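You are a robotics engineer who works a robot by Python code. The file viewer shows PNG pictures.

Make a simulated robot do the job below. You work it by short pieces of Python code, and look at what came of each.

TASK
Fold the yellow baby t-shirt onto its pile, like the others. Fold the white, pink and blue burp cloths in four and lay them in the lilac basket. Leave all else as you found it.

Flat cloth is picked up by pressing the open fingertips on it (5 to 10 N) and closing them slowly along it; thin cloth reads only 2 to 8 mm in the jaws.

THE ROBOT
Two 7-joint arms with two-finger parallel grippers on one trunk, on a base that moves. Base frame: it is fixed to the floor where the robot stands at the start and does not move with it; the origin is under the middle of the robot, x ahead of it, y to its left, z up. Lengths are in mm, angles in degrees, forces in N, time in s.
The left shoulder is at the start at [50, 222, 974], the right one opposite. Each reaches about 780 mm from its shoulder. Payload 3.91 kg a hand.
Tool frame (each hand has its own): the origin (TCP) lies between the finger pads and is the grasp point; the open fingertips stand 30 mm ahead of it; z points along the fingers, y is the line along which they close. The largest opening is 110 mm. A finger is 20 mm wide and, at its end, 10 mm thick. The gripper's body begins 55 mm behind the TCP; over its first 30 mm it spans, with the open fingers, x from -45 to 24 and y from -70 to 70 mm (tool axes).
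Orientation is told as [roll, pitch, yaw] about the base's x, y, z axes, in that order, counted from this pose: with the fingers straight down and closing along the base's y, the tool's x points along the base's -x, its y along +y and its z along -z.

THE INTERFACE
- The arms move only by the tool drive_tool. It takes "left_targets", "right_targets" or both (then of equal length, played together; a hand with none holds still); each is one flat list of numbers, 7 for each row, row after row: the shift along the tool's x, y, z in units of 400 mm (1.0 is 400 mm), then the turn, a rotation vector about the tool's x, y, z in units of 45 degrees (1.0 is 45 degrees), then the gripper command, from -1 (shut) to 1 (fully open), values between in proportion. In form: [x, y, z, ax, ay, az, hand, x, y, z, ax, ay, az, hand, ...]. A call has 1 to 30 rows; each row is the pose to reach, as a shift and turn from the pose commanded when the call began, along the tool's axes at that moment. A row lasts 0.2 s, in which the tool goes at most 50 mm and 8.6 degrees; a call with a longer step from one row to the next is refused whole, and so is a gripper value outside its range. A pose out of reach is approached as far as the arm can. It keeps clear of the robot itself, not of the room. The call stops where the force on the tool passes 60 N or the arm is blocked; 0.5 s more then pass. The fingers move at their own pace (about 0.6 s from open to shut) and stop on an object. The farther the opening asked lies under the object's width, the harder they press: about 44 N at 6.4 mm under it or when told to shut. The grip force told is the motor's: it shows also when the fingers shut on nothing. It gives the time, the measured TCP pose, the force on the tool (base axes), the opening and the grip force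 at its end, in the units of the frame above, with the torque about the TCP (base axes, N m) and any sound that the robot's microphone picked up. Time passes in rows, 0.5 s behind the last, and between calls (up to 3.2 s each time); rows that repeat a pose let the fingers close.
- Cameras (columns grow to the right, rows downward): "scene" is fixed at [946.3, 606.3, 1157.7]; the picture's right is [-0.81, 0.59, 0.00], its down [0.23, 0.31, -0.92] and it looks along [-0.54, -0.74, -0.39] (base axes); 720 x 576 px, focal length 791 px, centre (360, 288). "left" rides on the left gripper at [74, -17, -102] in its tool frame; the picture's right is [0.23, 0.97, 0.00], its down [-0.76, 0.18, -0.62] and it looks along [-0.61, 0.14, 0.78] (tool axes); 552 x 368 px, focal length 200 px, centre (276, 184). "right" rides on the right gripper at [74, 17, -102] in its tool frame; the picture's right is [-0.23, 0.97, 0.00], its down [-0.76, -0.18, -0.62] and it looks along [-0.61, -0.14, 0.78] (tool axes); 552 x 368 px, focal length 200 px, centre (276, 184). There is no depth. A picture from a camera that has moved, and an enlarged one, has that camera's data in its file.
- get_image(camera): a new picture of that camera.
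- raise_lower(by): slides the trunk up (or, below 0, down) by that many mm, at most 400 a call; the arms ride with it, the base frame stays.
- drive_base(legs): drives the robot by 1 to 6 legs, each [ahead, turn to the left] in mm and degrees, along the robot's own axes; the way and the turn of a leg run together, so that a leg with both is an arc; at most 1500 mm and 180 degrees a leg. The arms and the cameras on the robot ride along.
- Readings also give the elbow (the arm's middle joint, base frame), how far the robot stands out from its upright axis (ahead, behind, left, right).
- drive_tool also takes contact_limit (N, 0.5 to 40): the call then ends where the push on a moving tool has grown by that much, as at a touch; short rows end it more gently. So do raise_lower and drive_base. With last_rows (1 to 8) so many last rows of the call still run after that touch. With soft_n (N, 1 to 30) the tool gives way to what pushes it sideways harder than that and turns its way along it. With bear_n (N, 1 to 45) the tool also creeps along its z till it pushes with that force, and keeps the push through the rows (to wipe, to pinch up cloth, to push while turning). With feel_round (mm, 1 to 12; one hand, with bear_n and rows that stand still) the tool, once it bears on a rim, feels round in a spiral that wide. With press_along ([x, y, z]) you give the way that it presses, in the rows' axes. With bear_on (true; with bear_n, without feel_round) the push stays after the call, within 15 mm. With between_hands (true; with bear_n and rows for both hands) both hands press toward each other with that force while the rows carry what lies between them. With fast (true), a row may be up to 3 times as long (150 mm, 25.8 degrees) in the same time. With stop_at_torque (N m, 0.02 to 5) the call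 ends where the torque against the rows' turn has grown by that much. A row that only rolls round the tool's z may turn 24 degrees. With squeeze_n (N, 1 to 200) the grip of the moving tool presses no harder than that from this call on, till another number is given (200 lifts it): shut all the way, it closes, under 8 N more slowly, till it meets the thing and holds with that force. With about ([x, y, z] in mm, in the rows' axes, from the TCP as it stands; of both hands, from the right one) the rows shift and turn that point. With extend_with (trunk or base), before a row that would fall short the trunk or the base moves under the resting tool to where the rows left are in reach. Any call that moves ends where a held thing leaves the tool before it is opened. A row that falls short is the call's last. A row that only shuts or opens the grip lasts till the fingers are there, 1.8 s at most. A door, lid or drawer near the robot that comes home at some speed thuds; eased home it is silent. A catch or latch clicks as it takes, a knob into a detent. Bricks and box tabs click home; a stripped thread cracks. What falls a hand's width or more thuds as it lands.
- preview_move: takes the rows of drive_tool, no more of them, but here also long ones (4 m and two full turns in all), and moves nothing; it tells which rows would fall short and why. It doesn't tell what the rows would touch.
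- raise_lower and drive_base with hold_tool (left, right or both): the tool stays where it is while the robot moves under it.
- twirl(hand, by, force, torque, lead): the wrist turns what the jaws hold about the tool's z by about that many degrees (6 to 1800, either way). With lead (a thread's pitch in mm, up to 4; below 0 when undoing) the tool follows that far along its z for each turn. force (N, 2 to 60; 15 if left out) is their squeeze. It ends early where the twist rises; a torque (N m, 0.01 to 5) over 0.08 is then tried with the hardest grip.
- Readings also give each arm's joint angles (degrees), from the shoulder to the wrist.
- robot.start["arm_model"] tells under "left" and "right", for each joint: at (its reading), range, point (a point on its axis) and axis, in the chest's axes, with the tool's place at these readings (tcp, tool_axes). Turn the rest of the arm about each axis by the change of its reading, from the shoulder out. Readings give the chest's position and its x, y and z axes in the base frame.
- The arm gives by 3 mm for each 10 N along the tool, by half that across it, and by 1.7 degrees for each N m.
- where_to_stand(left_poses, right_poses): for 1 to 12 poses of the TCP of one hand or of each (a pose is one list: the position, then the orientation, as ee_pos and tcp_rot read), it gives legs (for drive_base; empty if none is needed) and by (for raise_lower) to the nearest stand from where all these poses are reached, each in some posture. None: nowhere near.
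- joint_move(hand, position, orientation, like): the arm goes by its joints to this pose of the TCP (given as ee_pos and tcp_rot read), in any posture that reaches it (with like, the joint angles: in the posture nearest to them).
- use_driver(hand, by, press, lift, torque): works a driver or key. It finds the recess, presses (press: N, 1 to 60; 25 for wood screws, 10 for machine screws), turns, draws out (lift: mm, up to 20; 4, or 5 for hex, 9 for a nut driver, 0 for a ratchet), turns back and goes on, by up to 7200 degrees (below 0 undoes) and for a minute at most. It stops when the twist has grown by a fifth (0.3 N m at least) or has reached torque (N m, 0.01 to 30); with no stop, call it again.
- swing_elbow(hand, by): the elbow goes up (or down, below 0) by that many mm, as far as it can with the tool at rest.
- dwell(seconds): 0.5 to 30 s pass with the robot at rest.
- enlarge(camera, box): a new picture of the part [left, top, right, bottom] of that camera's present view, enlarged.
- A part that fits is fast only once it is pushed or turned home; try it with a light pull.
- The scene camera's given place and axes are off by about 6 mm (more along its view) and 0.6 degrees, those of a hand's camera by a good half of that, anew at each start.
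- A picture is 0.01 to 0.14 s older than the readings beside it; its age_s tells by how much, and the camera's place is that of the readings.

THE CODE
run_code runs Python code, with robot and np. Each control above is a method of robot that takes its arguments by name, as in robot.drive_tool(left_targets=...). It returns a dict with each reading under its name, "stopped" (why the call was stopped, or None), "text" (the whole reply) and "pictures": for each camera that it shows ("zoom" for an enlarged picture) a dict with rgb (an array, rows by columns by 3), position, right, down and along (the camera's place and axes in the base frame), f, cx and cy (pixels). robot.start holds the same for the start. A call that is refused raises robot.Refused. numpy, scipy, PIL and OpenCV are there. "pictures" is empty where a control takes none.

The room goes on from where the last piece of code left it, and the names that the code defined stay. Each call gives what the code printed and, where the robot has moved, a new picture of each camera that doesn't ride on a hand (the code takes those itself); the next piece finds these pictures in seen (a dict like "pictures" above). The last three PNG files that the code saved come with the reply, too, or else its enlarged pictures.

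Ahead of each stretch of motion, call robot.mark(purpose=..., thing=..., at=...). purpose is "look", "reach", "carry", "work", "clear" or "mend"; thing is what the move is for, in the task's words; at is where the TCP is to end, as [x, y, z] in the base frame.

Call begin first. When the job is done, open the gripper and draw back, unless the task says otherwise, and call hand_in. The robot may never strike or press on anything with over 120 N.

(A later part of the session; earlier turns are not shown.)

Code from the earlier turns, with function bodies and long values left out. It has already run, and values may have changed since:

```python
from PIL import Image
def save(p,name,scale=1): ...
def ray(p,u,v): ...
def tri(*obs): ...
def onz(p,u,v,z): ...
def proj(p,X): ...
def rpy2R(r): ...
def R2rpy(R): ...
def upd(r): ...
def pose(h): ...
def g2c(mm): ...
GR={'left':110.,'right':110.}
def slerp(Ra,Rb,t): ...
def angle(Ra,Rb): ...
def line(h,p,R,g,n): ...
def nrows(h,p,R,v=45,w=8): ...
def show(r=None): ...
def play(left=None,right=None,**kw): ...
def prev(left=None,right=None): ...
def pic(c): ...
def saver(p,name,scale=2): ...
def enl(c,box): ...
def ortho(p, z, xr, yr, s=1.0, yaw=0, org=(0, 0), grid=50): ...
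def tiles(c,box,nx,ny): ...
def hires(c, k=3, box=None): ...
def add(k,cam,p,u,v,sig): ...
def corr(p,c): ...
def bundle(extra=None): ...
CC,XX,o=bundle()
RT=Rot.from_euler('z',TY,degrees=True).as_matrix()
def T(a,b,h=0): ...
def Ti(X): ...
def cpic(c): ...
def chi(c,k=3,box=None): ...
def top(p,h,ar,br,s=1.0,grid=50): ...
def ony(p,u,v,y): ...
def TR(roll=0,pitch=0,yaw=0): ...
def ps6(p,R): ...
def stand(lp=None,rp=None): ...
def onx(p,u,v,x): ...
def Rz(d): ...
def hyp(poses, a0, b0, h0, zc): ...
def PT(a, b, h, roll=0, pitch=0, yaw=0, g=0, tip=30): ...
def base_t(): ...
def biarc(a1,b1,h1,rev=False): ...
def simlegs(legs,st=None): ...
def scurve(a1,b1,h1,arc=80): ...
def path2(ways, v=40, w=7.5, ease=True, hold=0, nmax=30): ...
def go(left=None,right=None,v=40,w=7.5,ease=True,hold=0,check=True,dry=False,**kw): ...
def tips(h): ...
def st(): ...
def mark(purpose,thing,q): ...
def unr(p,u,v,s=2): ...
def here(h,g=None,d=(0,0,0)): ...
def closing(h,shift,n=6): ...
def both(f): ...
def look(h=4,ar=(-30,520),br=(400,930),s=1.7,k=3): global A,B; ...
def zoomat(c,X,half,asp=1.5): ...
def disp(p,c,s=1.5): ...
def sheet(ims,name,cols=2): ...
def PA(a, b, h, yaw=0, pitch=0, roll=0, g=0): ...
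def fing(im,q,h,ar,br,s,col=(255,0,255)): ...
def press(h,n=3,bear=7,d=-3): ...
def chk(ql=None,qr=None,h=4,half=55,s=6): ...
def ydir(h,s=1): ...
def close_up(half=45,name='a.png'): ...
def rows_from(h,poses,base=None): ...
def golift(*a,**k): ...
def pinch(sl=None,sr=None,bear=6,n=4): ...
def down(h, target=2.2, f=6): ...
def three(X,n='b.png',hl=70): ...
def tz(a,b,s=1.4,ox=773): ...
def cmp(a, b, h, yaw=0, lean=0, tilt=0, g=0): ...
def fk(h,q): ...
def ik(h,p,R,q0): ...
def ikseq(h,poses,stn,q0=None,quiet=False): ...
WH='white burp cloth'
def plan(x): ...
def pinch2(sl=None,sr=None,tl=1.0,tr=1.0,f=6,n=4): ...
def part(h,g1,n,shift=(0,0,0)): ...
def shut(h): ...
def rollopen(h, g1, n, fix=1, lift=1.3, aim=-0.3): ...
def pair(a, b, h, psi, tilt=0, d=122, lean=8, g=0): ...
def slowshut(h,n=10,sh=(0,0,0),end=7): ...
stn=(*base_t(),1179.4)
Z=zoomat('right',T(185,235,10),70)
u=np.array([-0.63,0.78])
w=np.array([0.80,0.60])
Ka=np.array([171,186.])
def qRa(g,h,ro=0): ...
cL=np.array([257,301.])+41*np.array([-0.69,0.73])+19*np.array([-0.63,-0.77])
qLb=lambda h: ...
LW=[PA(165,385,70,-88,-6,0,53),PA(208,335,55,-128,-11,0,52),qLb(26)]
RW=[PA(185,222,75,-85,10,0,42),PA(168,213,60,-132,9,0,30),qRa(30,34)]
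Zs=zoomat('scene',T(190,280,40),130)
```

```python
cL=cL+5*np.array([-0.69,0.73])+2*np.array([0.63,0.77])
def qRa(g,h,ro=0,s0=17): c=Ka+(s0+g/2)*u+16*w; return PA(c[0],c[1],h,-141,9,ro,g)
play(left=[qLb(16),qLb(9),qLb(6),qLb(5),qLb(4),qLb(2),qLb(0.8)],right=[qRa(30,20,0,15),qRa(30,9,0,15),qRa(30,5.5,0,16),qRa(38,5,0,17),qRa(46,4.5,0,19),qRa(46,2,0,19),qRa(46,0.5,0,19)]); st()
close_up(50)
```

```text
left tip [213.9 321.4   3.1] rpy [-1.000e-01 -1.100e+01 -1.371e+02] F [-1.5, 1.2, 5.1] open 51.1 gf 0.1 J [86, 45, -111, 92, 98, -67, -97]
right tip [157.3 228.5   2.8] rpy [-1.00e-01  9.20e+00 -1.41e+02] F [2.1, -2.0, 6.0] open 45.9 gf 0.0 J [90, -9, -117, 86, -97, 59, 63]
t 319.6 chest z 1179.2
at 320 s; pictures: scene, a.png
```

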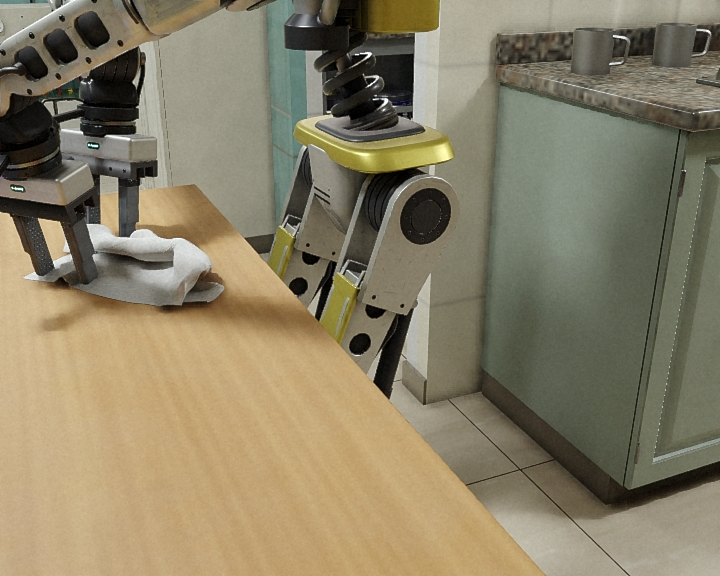

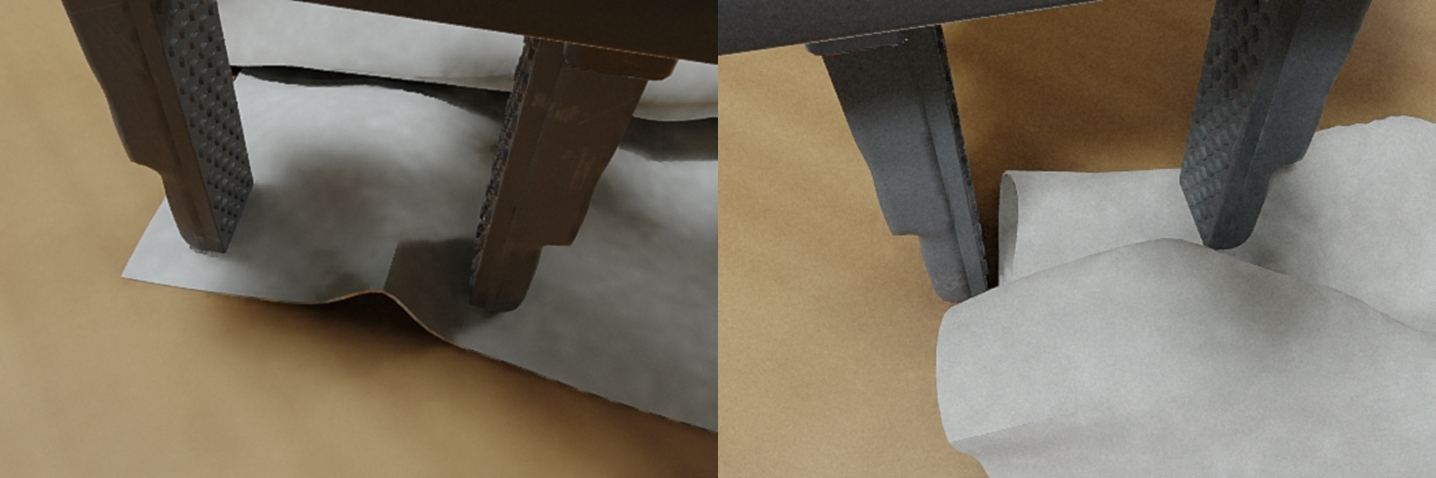

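```python
mark('mend',WH,PA(175,300,395,-90,-20,0,0))
def shut(h,n=6,sh=(0,0,0),end=10):
    g0=GR[h]; out=[here(h,g0+(end-g0)*i/n,np.array(sh,float)*i/n) for i in range(1,n+1)]
    return out+[here(h,0,sh)]*2
sl=shut('left',6,(0,0,-0.4)); rr=[here('right',46,(0,0,d)) for d in (4,12,22,30,36,40,42,42)]
play(left=sl,right=rr); st()
LW=[PA(208,322,90,-125,-12,0,0),PA(192,312,240,-105,-17,0,0),PA(175,300,392,-90,-22,0,0)]
RW=[PA(155,160,90,-120,25,0,55),PA(160,70,140,-100,50,0,62),PA(165,10,175,-90,70,0,66)]
ikseq('left',LW,stn); ikseq('right',RW+[PA(165,150,160,-90,85,0,60)],stn)
```

```text
left tip [215.3 321.1   3. ] rpy [  -0.2  -10.7 -137.2] F [-0.7, -0.7, 5.3] open 2.5 gf 22.1 J [86, 45, -110, 92, 98, -68, -96]
right tip [157.1 228.1  43.4] rpy [   0.     9.2 -141. ] F [1.4, 0.2, 0.6] open 45.9 gf 0.0 J [94, -7, -113, 89, -94, 62, 62]
t 321.5 chest z 1179.0
  left 0 [208. 322.  90.] [  92   51 -102   99  101  -77  -82] 
  left 1 [192. 312. 240.] [108  57 -96 104 117 -88 -60] 
  left 2 [175. 300. 392.] [127  54 -93  96 131 -97 -42] 
  right 0 [155. 160.  90.] [  95   19 -109  118 -114   55   51] 
  right 1 [160.  70. 140.] [  84   58 -100  129  -94   30  -11] 
  right 2 [165.  10. 175.] [ 56  71 -73 118 -37  41 -80] 
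  right 3 [165. 150. 160.] [ 45  46 -72 111 -37  26 -88]
at 322 s; pictures: scene
```

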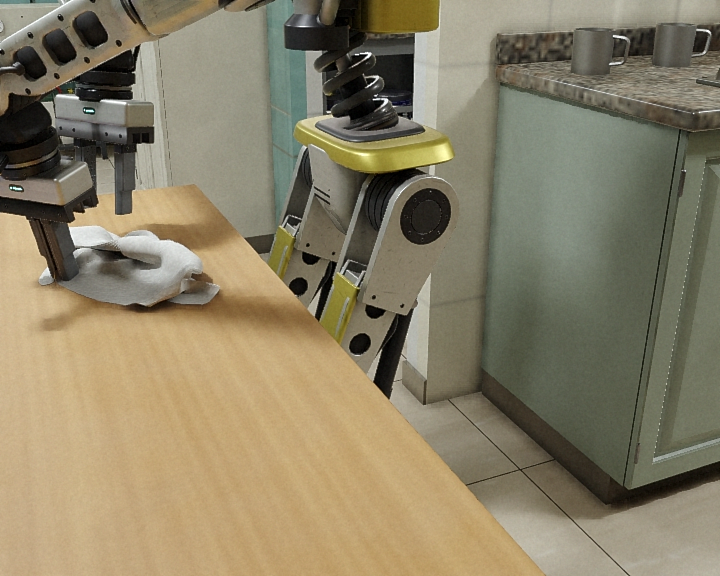

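```python
golift(left=LW,right=RW); st()
B=chi('right',3); Image.fromarray(B['rgb']).save('b.png')
A=chi('left',2); Image.fromarray(A['rgb']).save('a.png')
Zs=corr(enl('scene',[0,0,325,260]),CC['scene']); Image.fromarray(disp(Zs,'scene',1.5)).save('c.png')
```

```text
left tip [174.9 302.6 391.4] rpy [  0.  -22.3 -89.9] F [0.1, -0.4, 0.3] open 2.2 gf 22.0 J [126, 55, -92, 96, 131, -98, -41]
right tip [166.3   9.7 174.7] rpy [ -0.9  70.  -90.7] F [0.2, -0.7, 3.9] open 65.4 gf 0.1 J [75, 72, -95, 118, -27, 38, -88]
t 325.0 chest z 1179.2
at 327 s; pictures: scene, b.png, a.png, c.png
```

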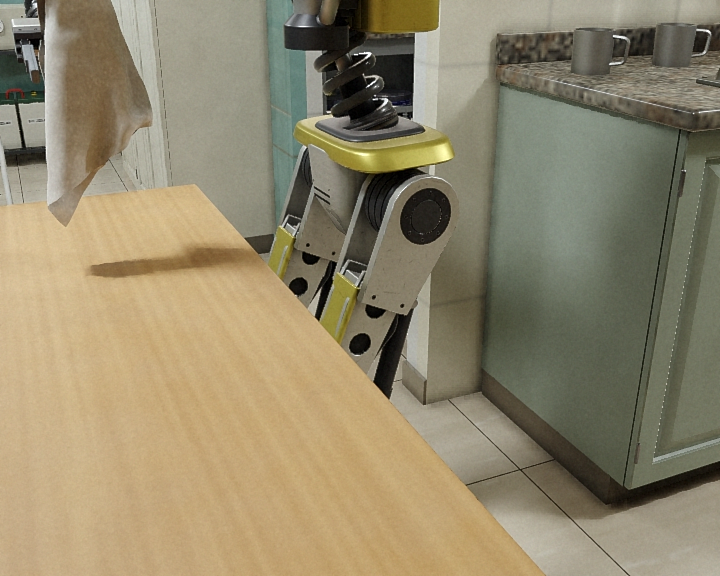

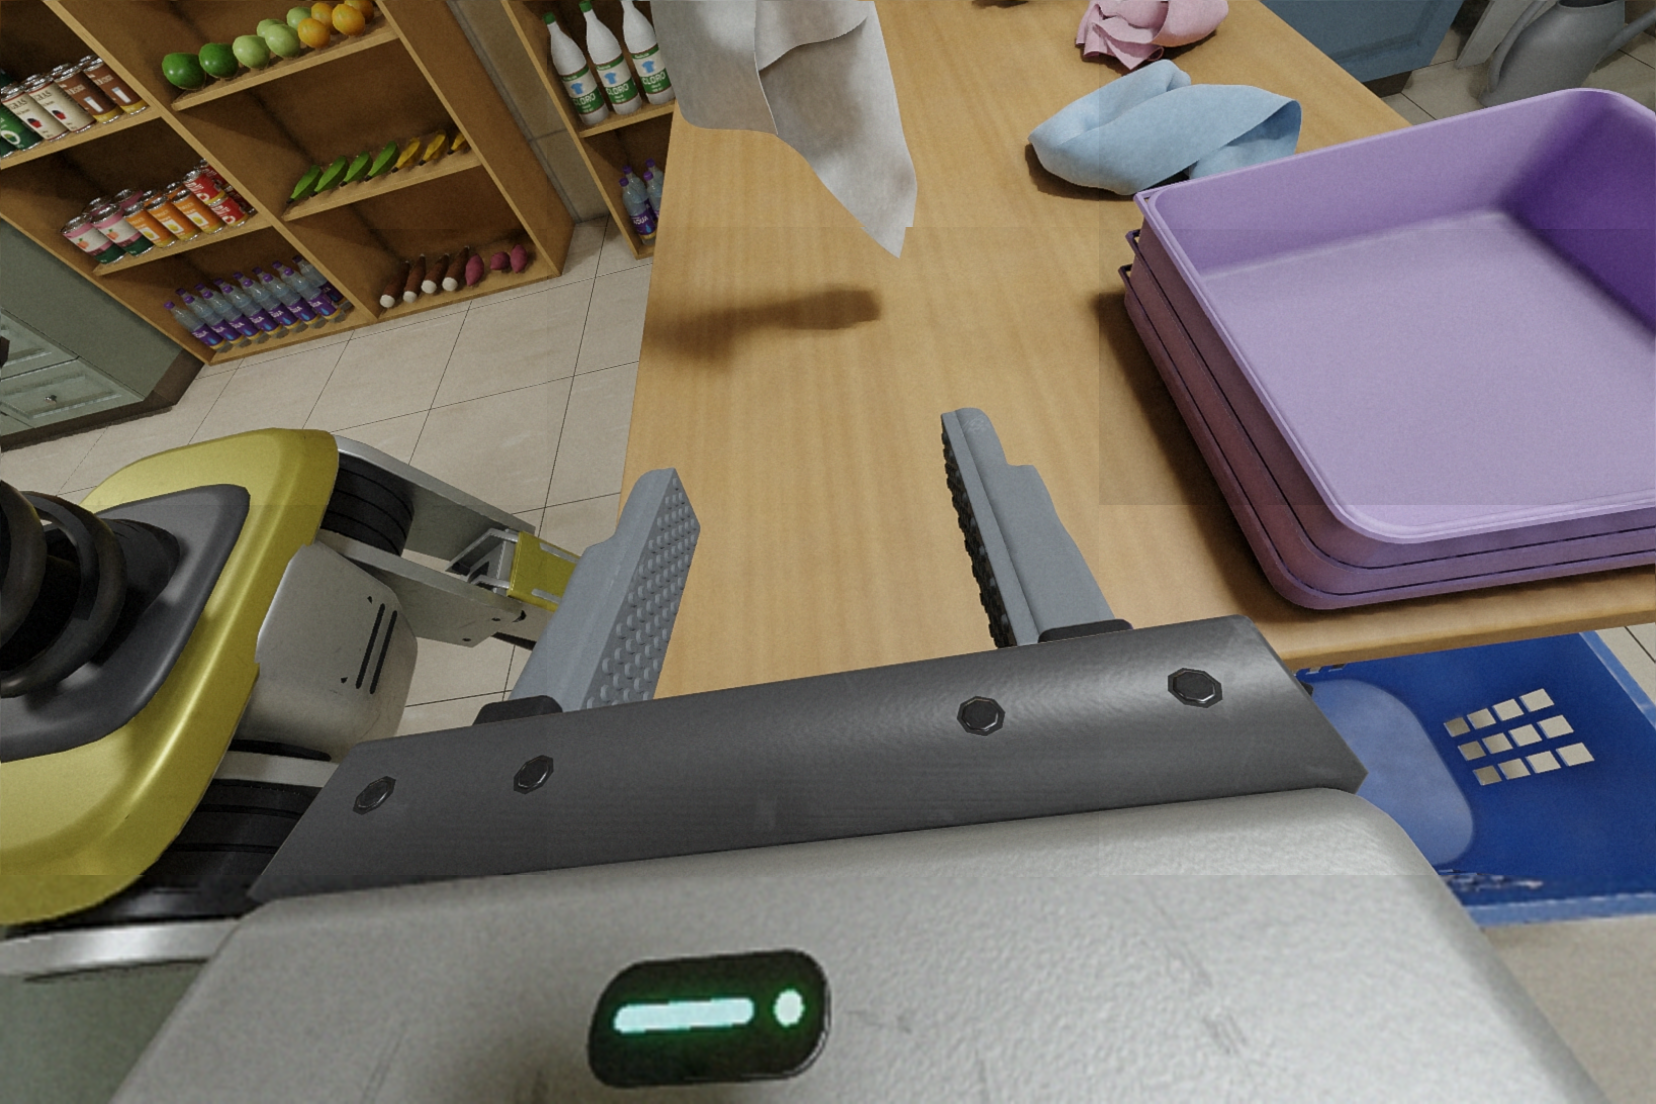

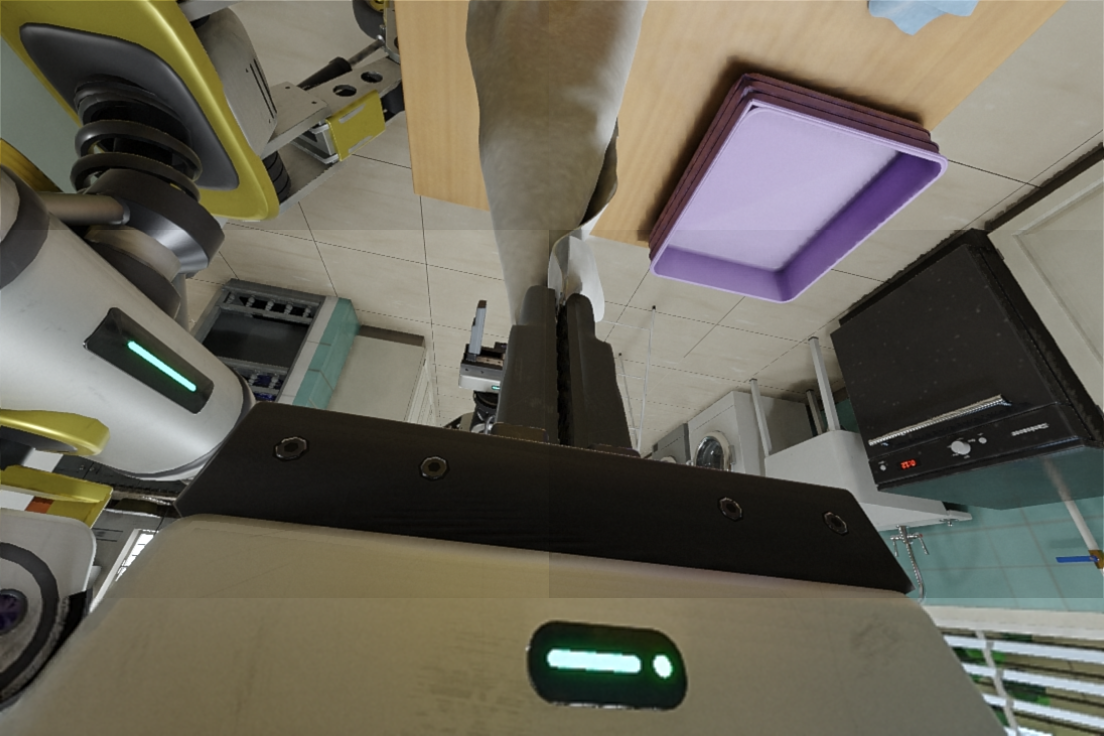

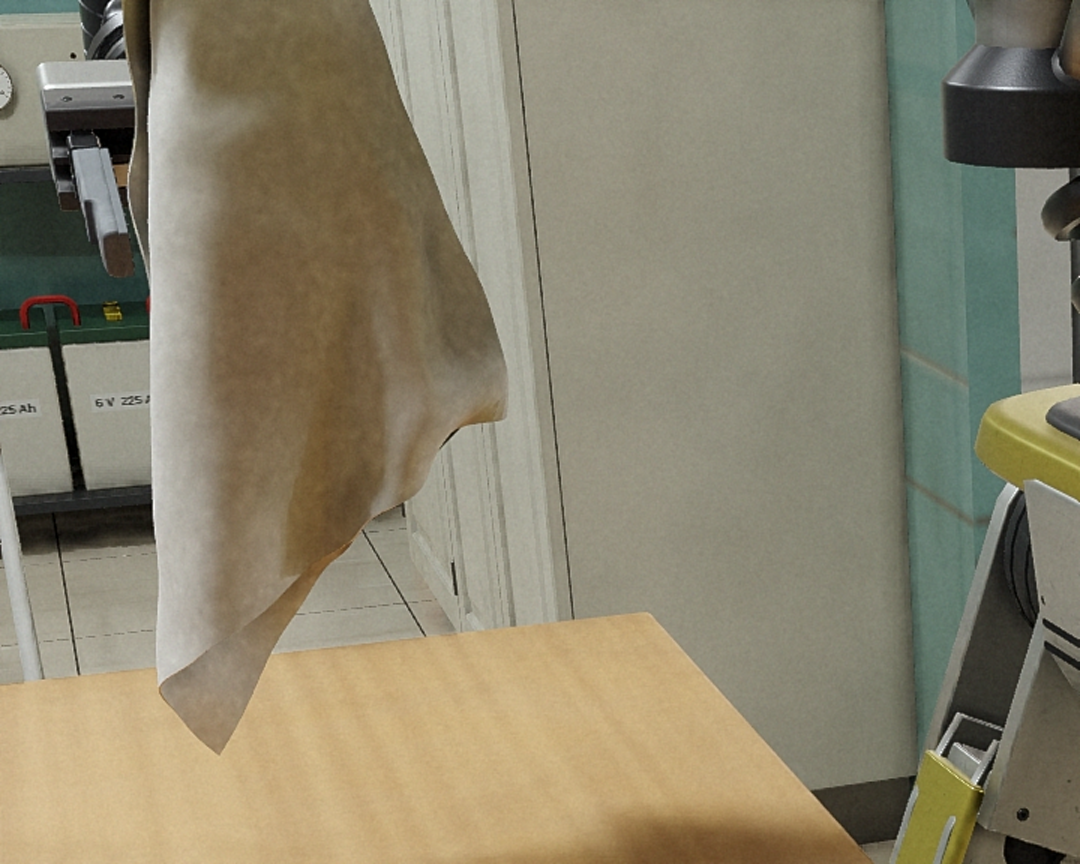

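```python
Z=corr(enl('right',[195,0,335,93]),CC['right']); Image.fromarray(Z['rgb']).resize((1380,920),Image.LANCZOS).save('a.png')
Z2=corr(enl('left',[200,0,380,120]),CC['left']); Image.fromarray(Z2['rgb']).resize((1104,736),Image.LANCZOS).save('b.png')
X,e=tri((Zs,220/1.5,755/1.5),(B,900,257)); print('bottom',Ti(X),e)
X,e=tri((Zs,505/1.5,415/1.5),(B,683,122)); print('near fold',Ti(X),e)
for uv in [(757,68),(778,135),(865,15)]:
    o,d=ray(B,*uv); print(uv,[Ti(o+d*((bb-Ti(o)[1])/(RT.T@d)[1])).round() for bb in (220,250,280,310)])
```

```text
bottom [208.3 279.6  46.8] [0.4, 0.4]
near fold [102.6 281.8 153. ] [0.7, 0.7]
(757, 68) [array([155., 220., 187.]), array([152., 250., 177.]), array([149., 280., 167.]), array([146., 310., 157.])]
(778, 135) [array([157., 220., 160.]), array([154., 250., 148.]), array([151., 280., 135.]), array([148., 310., 122.])]
(865, 15) [array([203., 220., 193.]), array([204., 250., 184.]), array([206., 280., 174.]), array([208., 310., 165.])]
at 327 s; pictures: a.png, b.png
```

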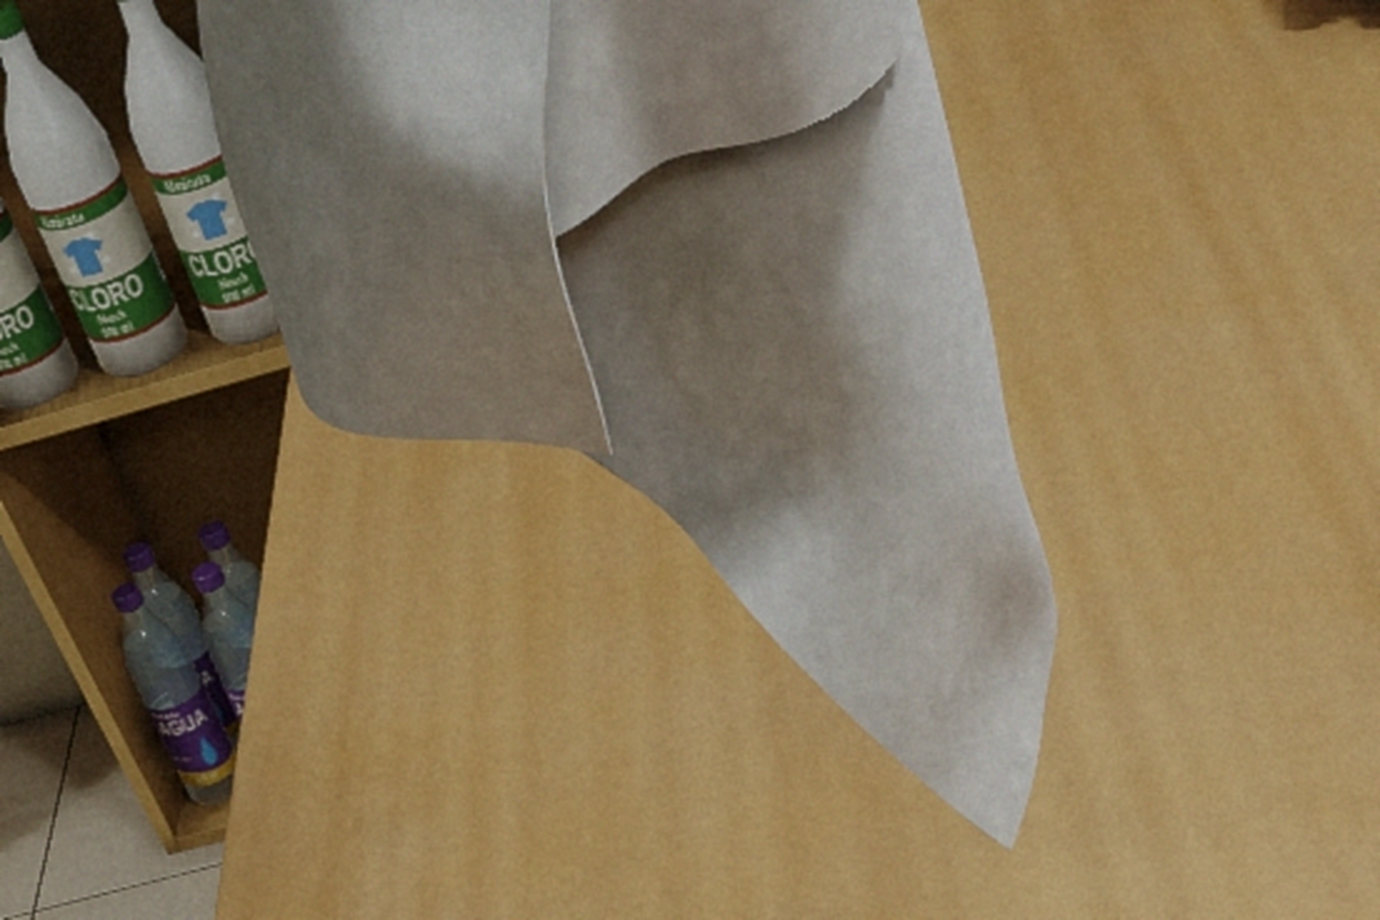

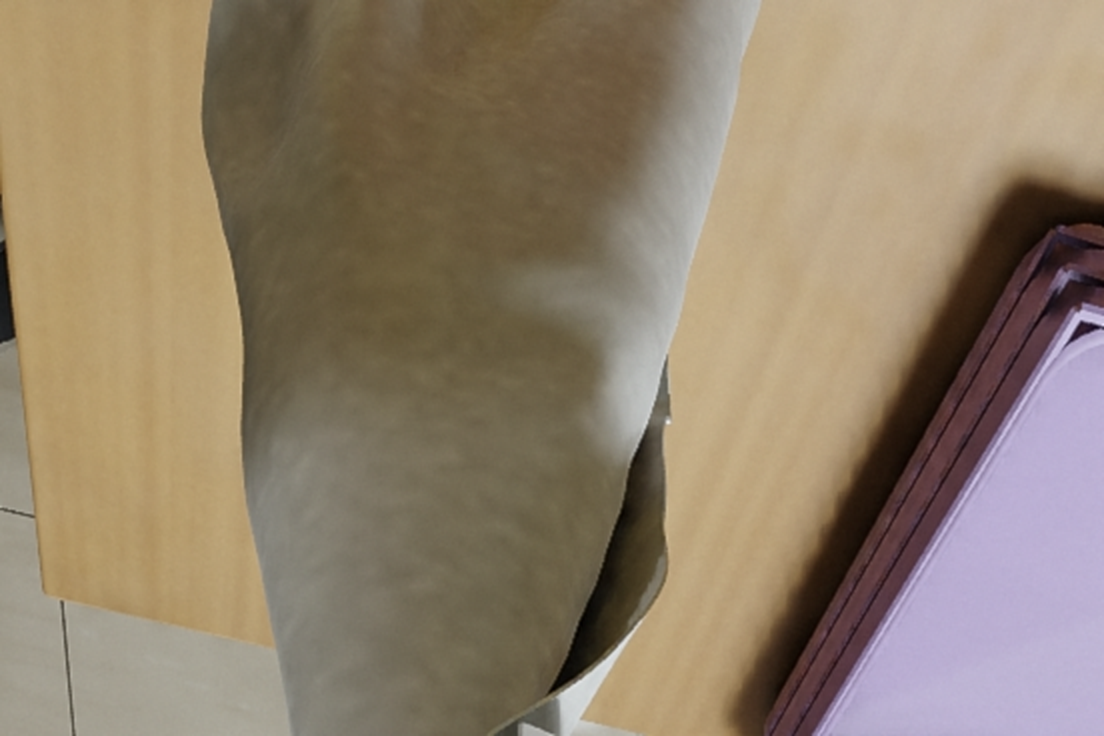

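```python
LW=[PA(175,300,395,-90,8,0,0),PA(175,295,400,-90,36,0,0)]
RW=[PA(165,15,175,-90,77,0,66),PA(165,20,175,-90,85,0,66)]
ikseq('left',LW,stn); ikseq('right',RW,stn)
go(left=LW,right=RW,w=6); st()
def hang(k=3):
    global A,B,Zs
    B=chi('right',k); A=chi('left',2); Zs=corr(enl('scene',[0,0,325,260]),CC['scene'])
    Image.fromarray(B['rgb'][:700,300:1350]).save('b.png'); Image.fromarray(A['rgb']).save('a.png'); Image.fromarray(disp(Zs,'scene',1.5)).save('c.png')
hang()
```

```text
left 0 [175. 300. 395.] [ 142   35 -112   94  126 -105  -40] 
  left 1 [175. 295. 400.] [ 150   14 -126   93  124 -109  -41] 
  right 0 [165.  15. 175.] [  65   71  -89  115  -18   39 -100] 
  right 1 [165.  20. 175.] [  55   69  -82  112   -9   42 -111] 
left tip [175.  294.4 400. ] rpy [ -0.2  36.  -90.1] F [0.5, 1.1, -1.3] open 2.2 gf 21.7 J [148, 16, -123, 93, 123, -111, -40]
right tip [164.9  20.7 174.8] rpy [  1.   85.  -89.2] F [-3.2, -1.7, 4.4] open 65.4 gf 0.0 J [58, 69, -86, 113, -7, 41, -113]
t 329.7 chest z 1178.8
at 332 s; pictures: scene, b.png, a.png, c.png
```

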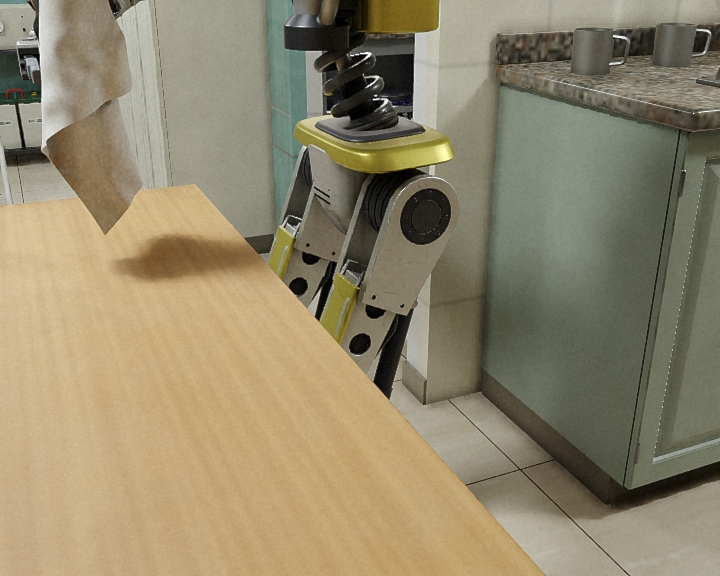

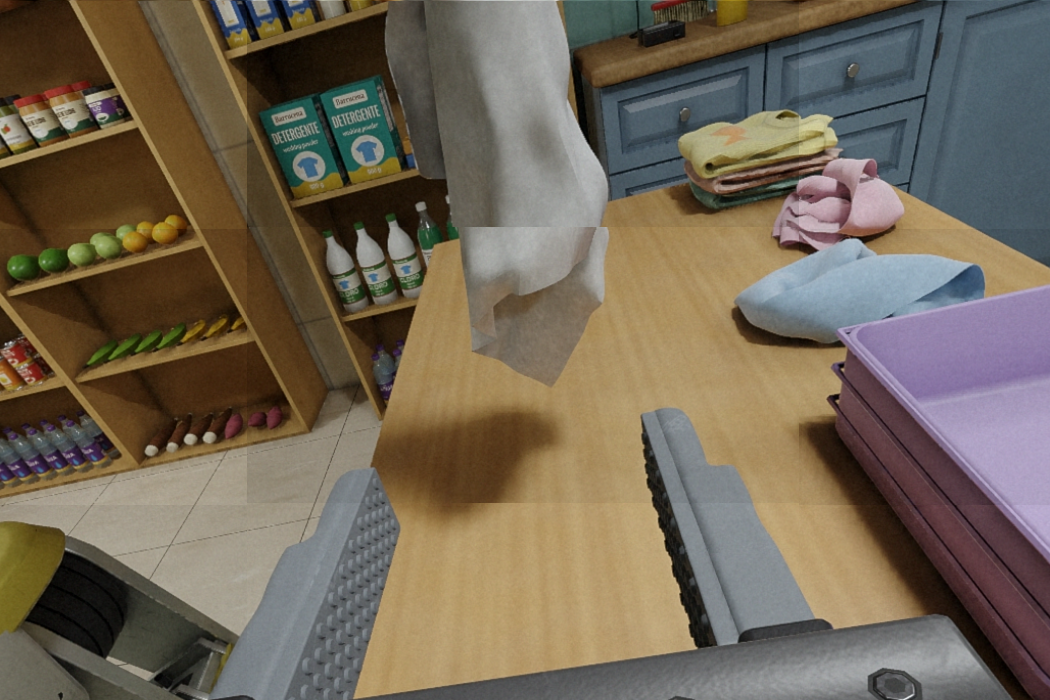

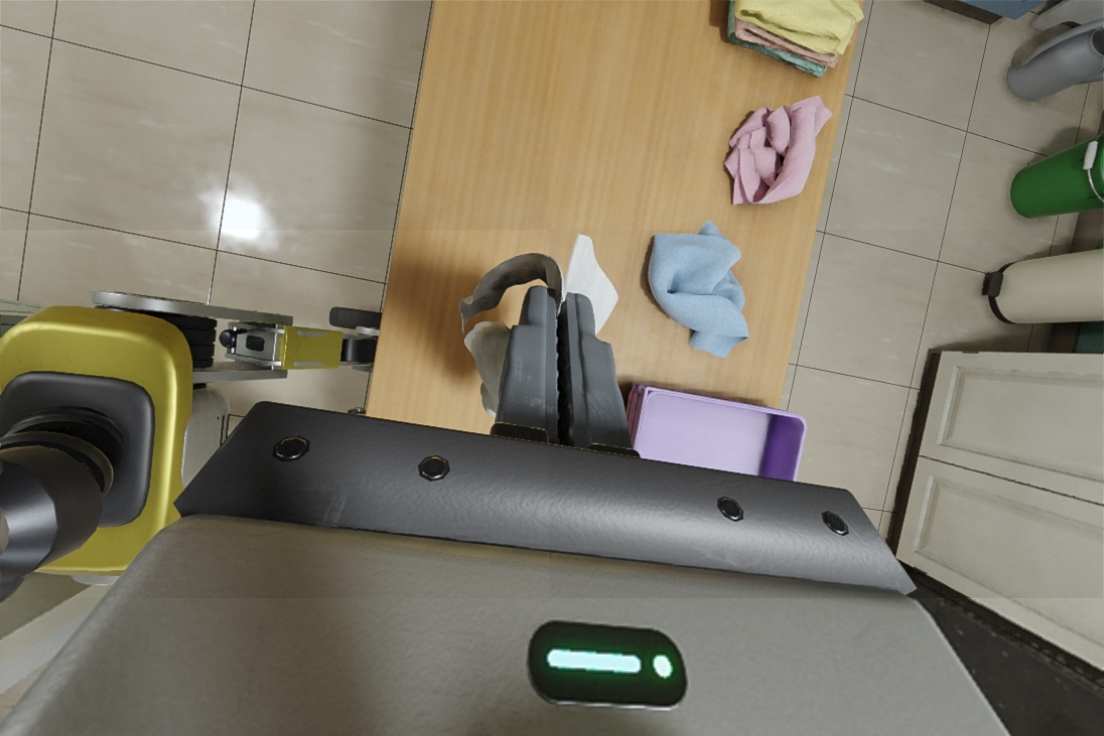

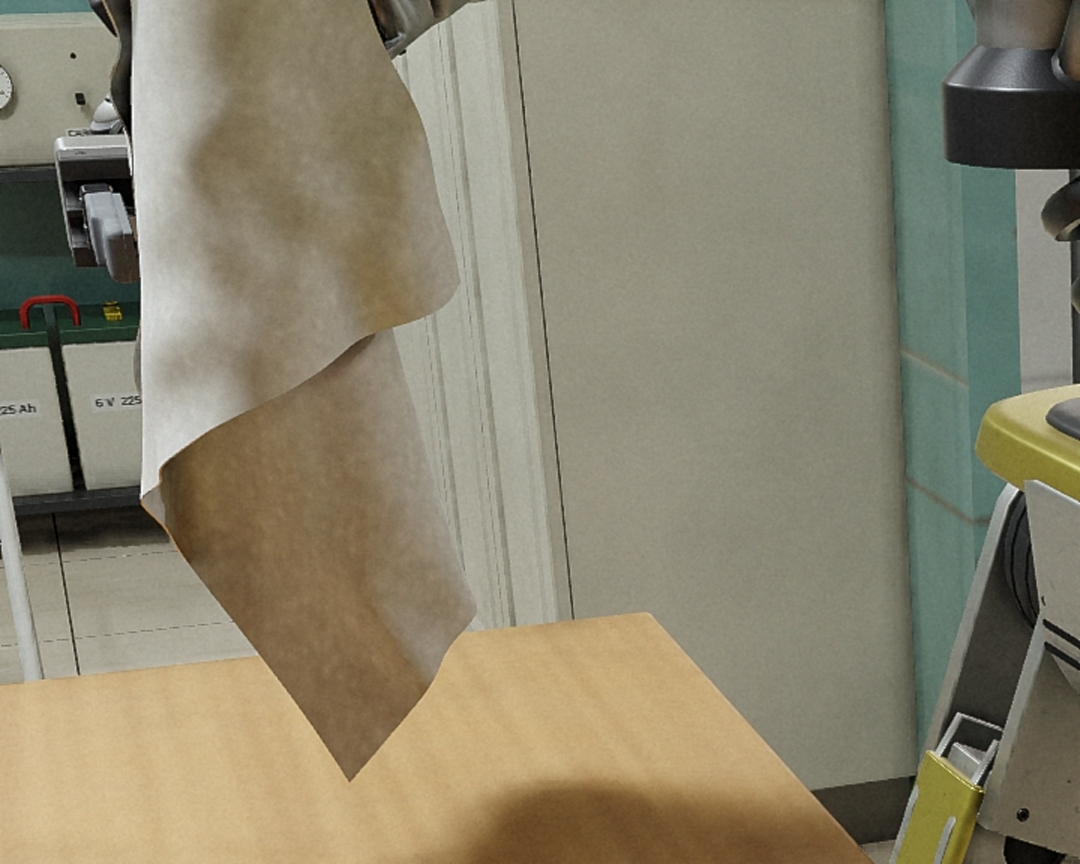

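```python
Z=corr(enl('right',[225,20,375,120]),CC['right']); Image.fromarray(Z['rgb']).resize((1380,920),Image.LANCZOS).save('a.png')
Z3=corr(enl('scene',[0,50,150,170]),CC['scene']); Image.fromarray(disp(Z3,'scene',1.5)).save('c.png')
Z2=corr(enl('left',[200,100,380,220]),CC['left']); Image.fromarray(Z2['rgb']).resize((1104,736),Image.LANCZOS).save('b.png')
X,e=tri((Zs,350/1.5,781/1.5),(B,852,386)); print('bottom',Ti(X),e)
X,e=tri((Zs,474/1.5,612/1.5),(B,772,349)); print('near fold',Ti(X),e)
X,e=tri((Zs,141/1.5,499/1.5),(B,903,303)); print('far fold',Ti(X),e)
```

```text
bottom [165.8 306.2  41.2] [3.8, 3.8]
near fold [117.7 287.9  89.9] [2.9, 2.9]
far fold [210.7 232.1 124.7] [7.6, 7.6]
at 335 s; pictures: a.png, c.png, b.png
```

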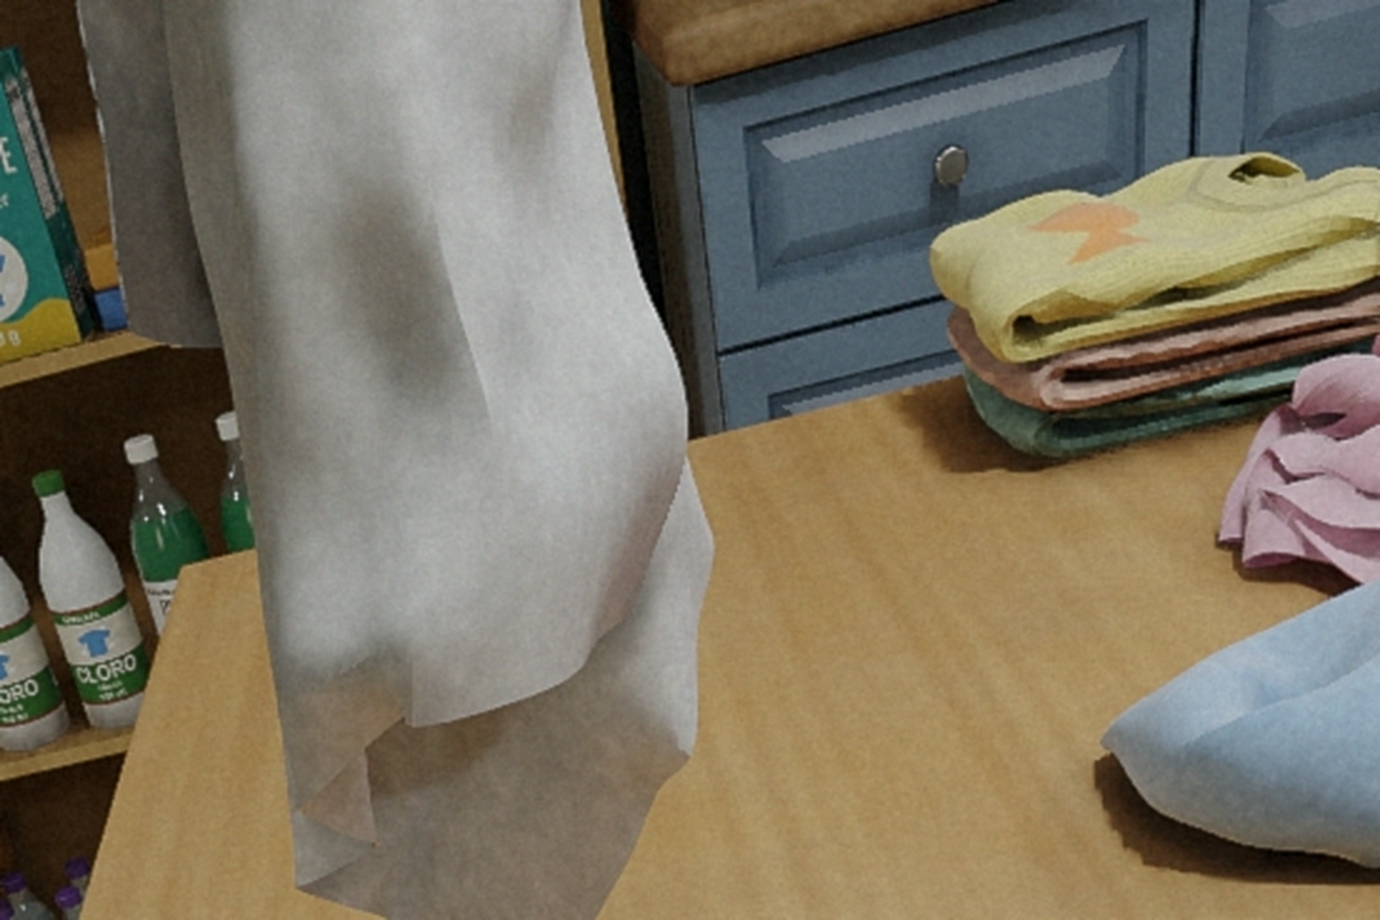

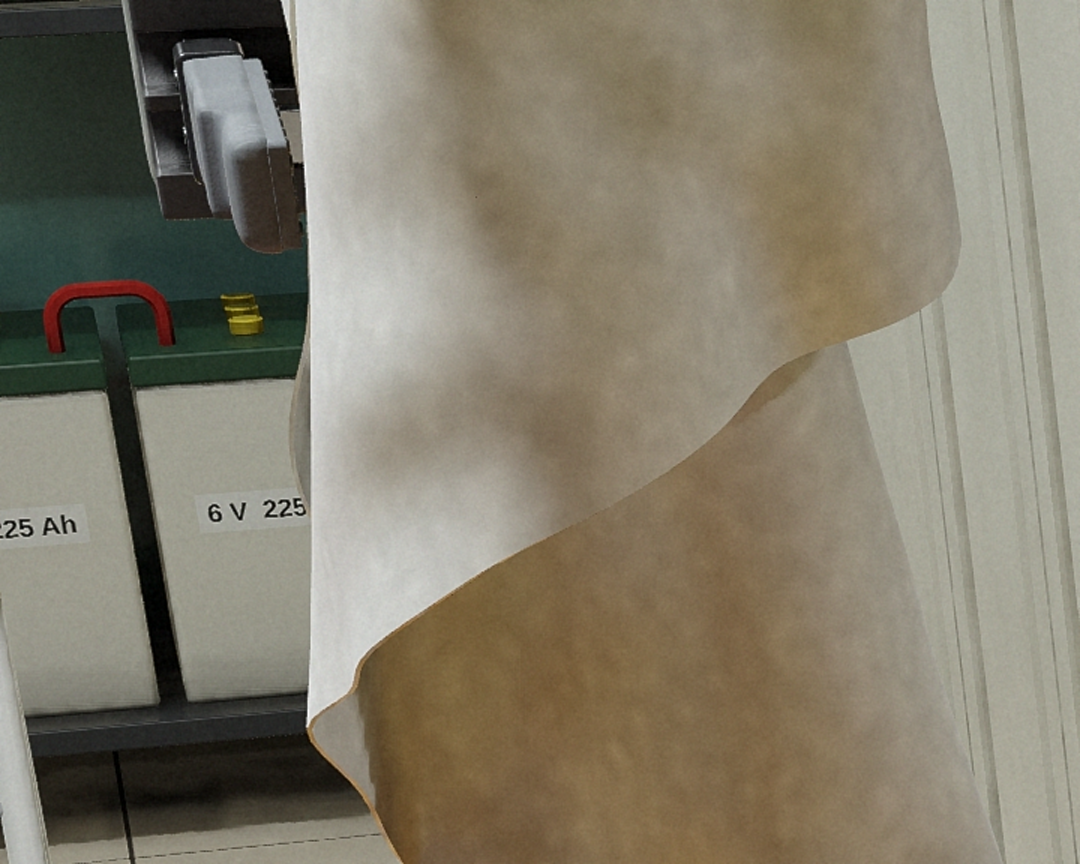

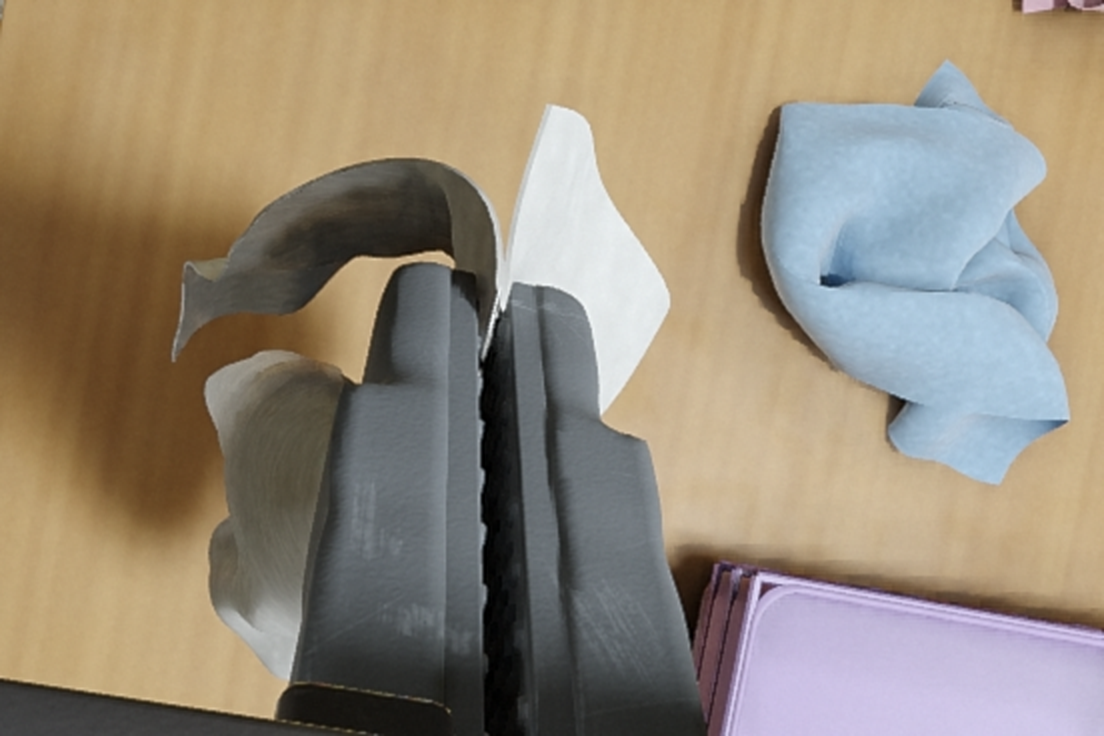

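```python
LW=[PA(205,290,402,-135,36,0,0),PA(232,280,404,-180,36,0,0)]
RW=[PA(170,35,172,-90,85,0,60),PA(175,60,168,-90,85,0,56)]
ikseq('left',LW,stn); ikseq('right',RW,stn)
mark('mend',WH,LW[-1]); go(left=LW,right=RW,w=6.5); st()
hang()
```

```text
left 0 [205. 290. 402.] [ 148   29 -113  108  105  -98  -73] 
  left 1 [232. 280. 404.] [ 137   47  -99  114   97  -84 -117] 
  right 0 [170.  35. 172.] [  57   66  -84  112   -9   40 -111] 
  right 1 [175.  60. 168.] [  56   61  -83  111  -11   36 -109] 
left tip [232.4 280.8 404.4] rpy [  -0.3   36.  -179.8] F [0.0, -0.2, -1.9] open 2.5 gf 22.4 J [144, 46, -107, 114, 100, -80, -117]
right tip [175.1  59.8 168.4] rpy [  1.3  85.  -88.3] F [-0.7, -0.7, 3.7] open 56.4 gf 0.2 J [59, 62, -86, 111, -8, 36, -111]
t 338.9 chest z 1178.1
at 340 s; pictures: scene, b.png, a.png, c.png
```

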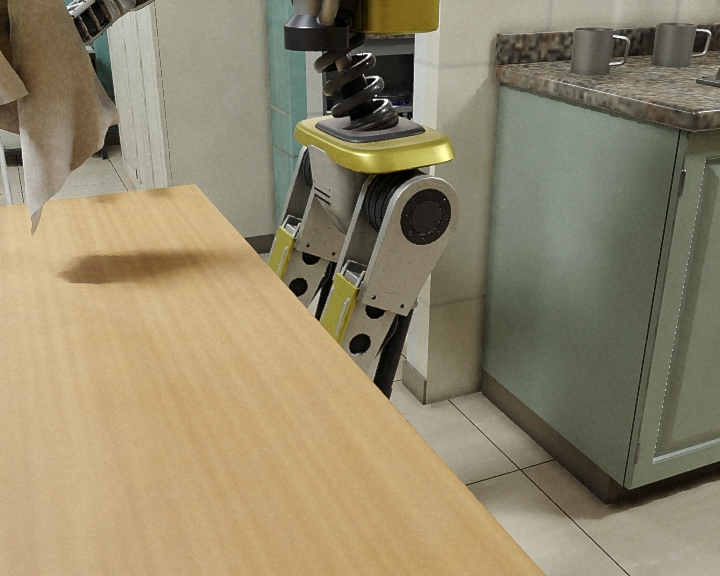

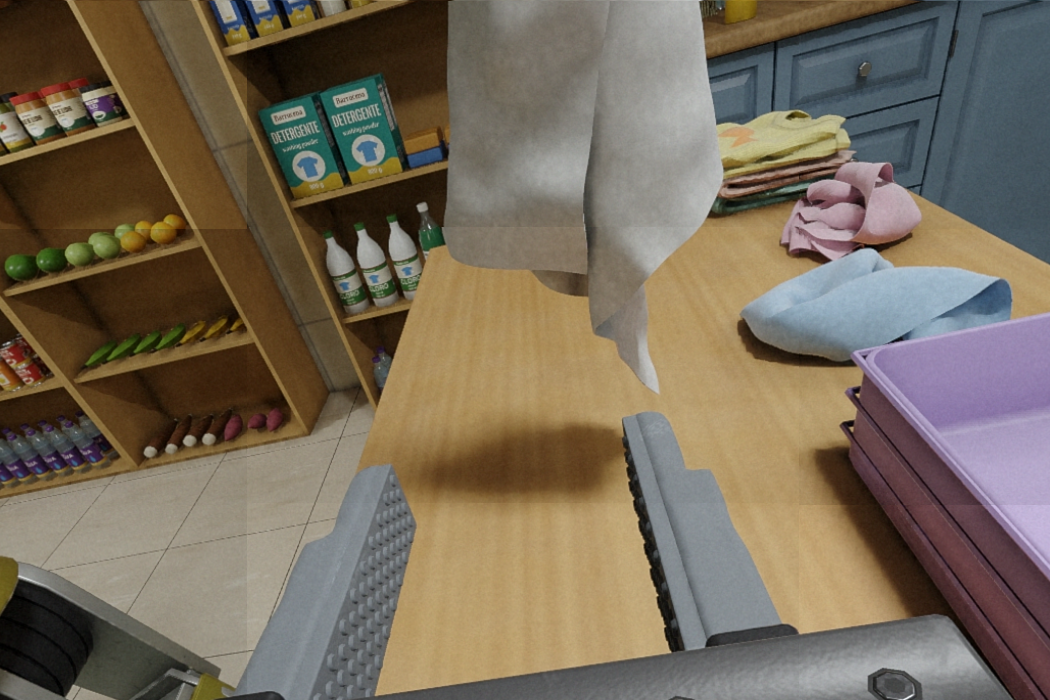

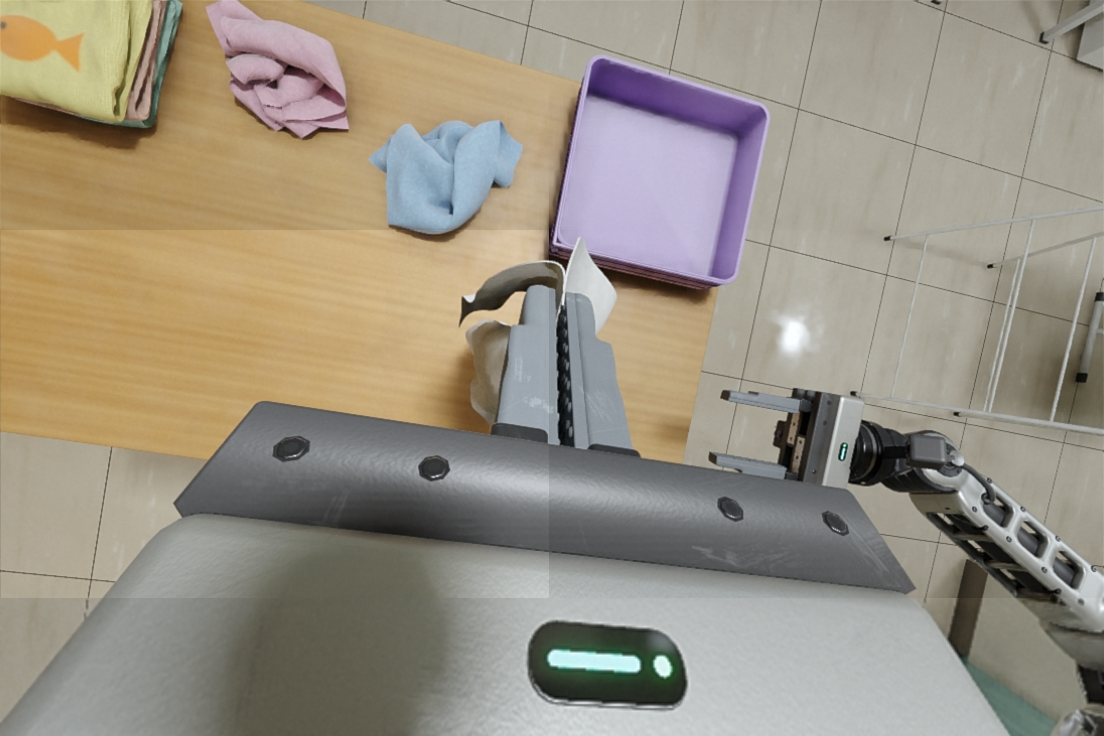

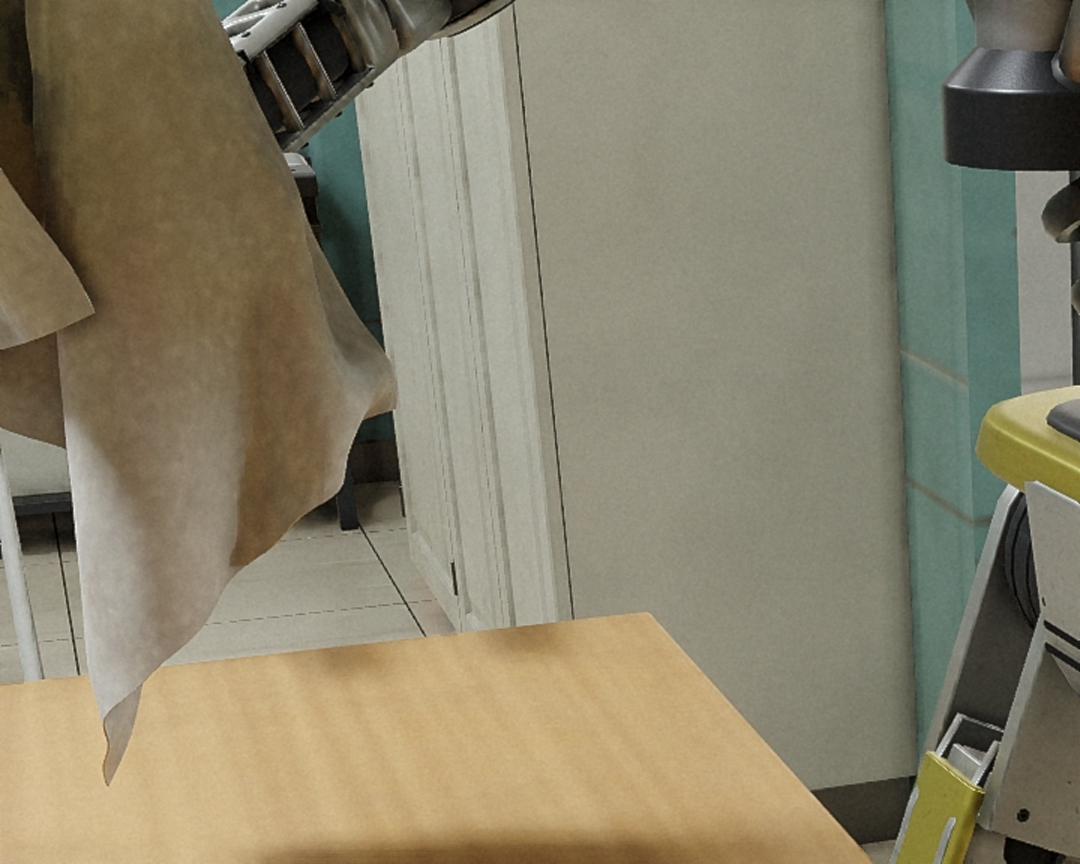

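```python
Z=corr(enl('right',[235,30,355,110]),CC['right']); Image.fromarray(Z['rgb']).resize((1380,920),Image.LANCZOS).save('a.png')
X,e=tri((Zs,108/1.5,786/1.5),(B,958,394)); print('bottom',Ti(X),e)
X,e=tri((Zs,393/1.5,408/1.5),(B,752,258)); print('near loop',Ti(X),e)
for uv in [(887,273),(883,215),(900,60),(895,332),(1022,180)]:
    o,d=ray(B,*uv); print(uv,[Ti(o+d*((bb-Ti(o)[1])/(RT.T@d)[1])).round() for bb in (200,225,250,275)])
for nm,uv in [('C1',(94/1.5,314/1.5))]:
    X,e=tri((Zs,*uv),(A,460,326)); print(nm,Ti(X),e)
```

```text
bottom [241.9 289.9  43.9] [2.4, 2.4]
near loop [136.4 274.4 157.7] [0.9, 0.9]
(887, 273) [array([203., 200., 161.]), array([203., 225., 152.]), array([204., 250., 143.]), array([205., 275., 134.])]
(883, 215) [array([204., 200., 183.]), array([205., 225., 177.]), array([206., 250., 170.]), array([207., 275., 163.])]
(900, 60) [array([218., 200., 230.]), array([220., 225., 227.]), array([222., 250., 225.]), array([224., 275., 222.])]
(895, 332) [array([202., 200., 135.]), array([203., 225., 124.]), array([204., 250., 112.]), array([204., 275., 101.])]
(1022, 180) [array([259., 200., 184.]), array([265., 225., 177.]), array([271., 250., 170.]), array([277., 275., 164.])]
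C1 [224.8 337.4 203.8] [1.4, 1.4]
at 340 s; pictures: a.png
```

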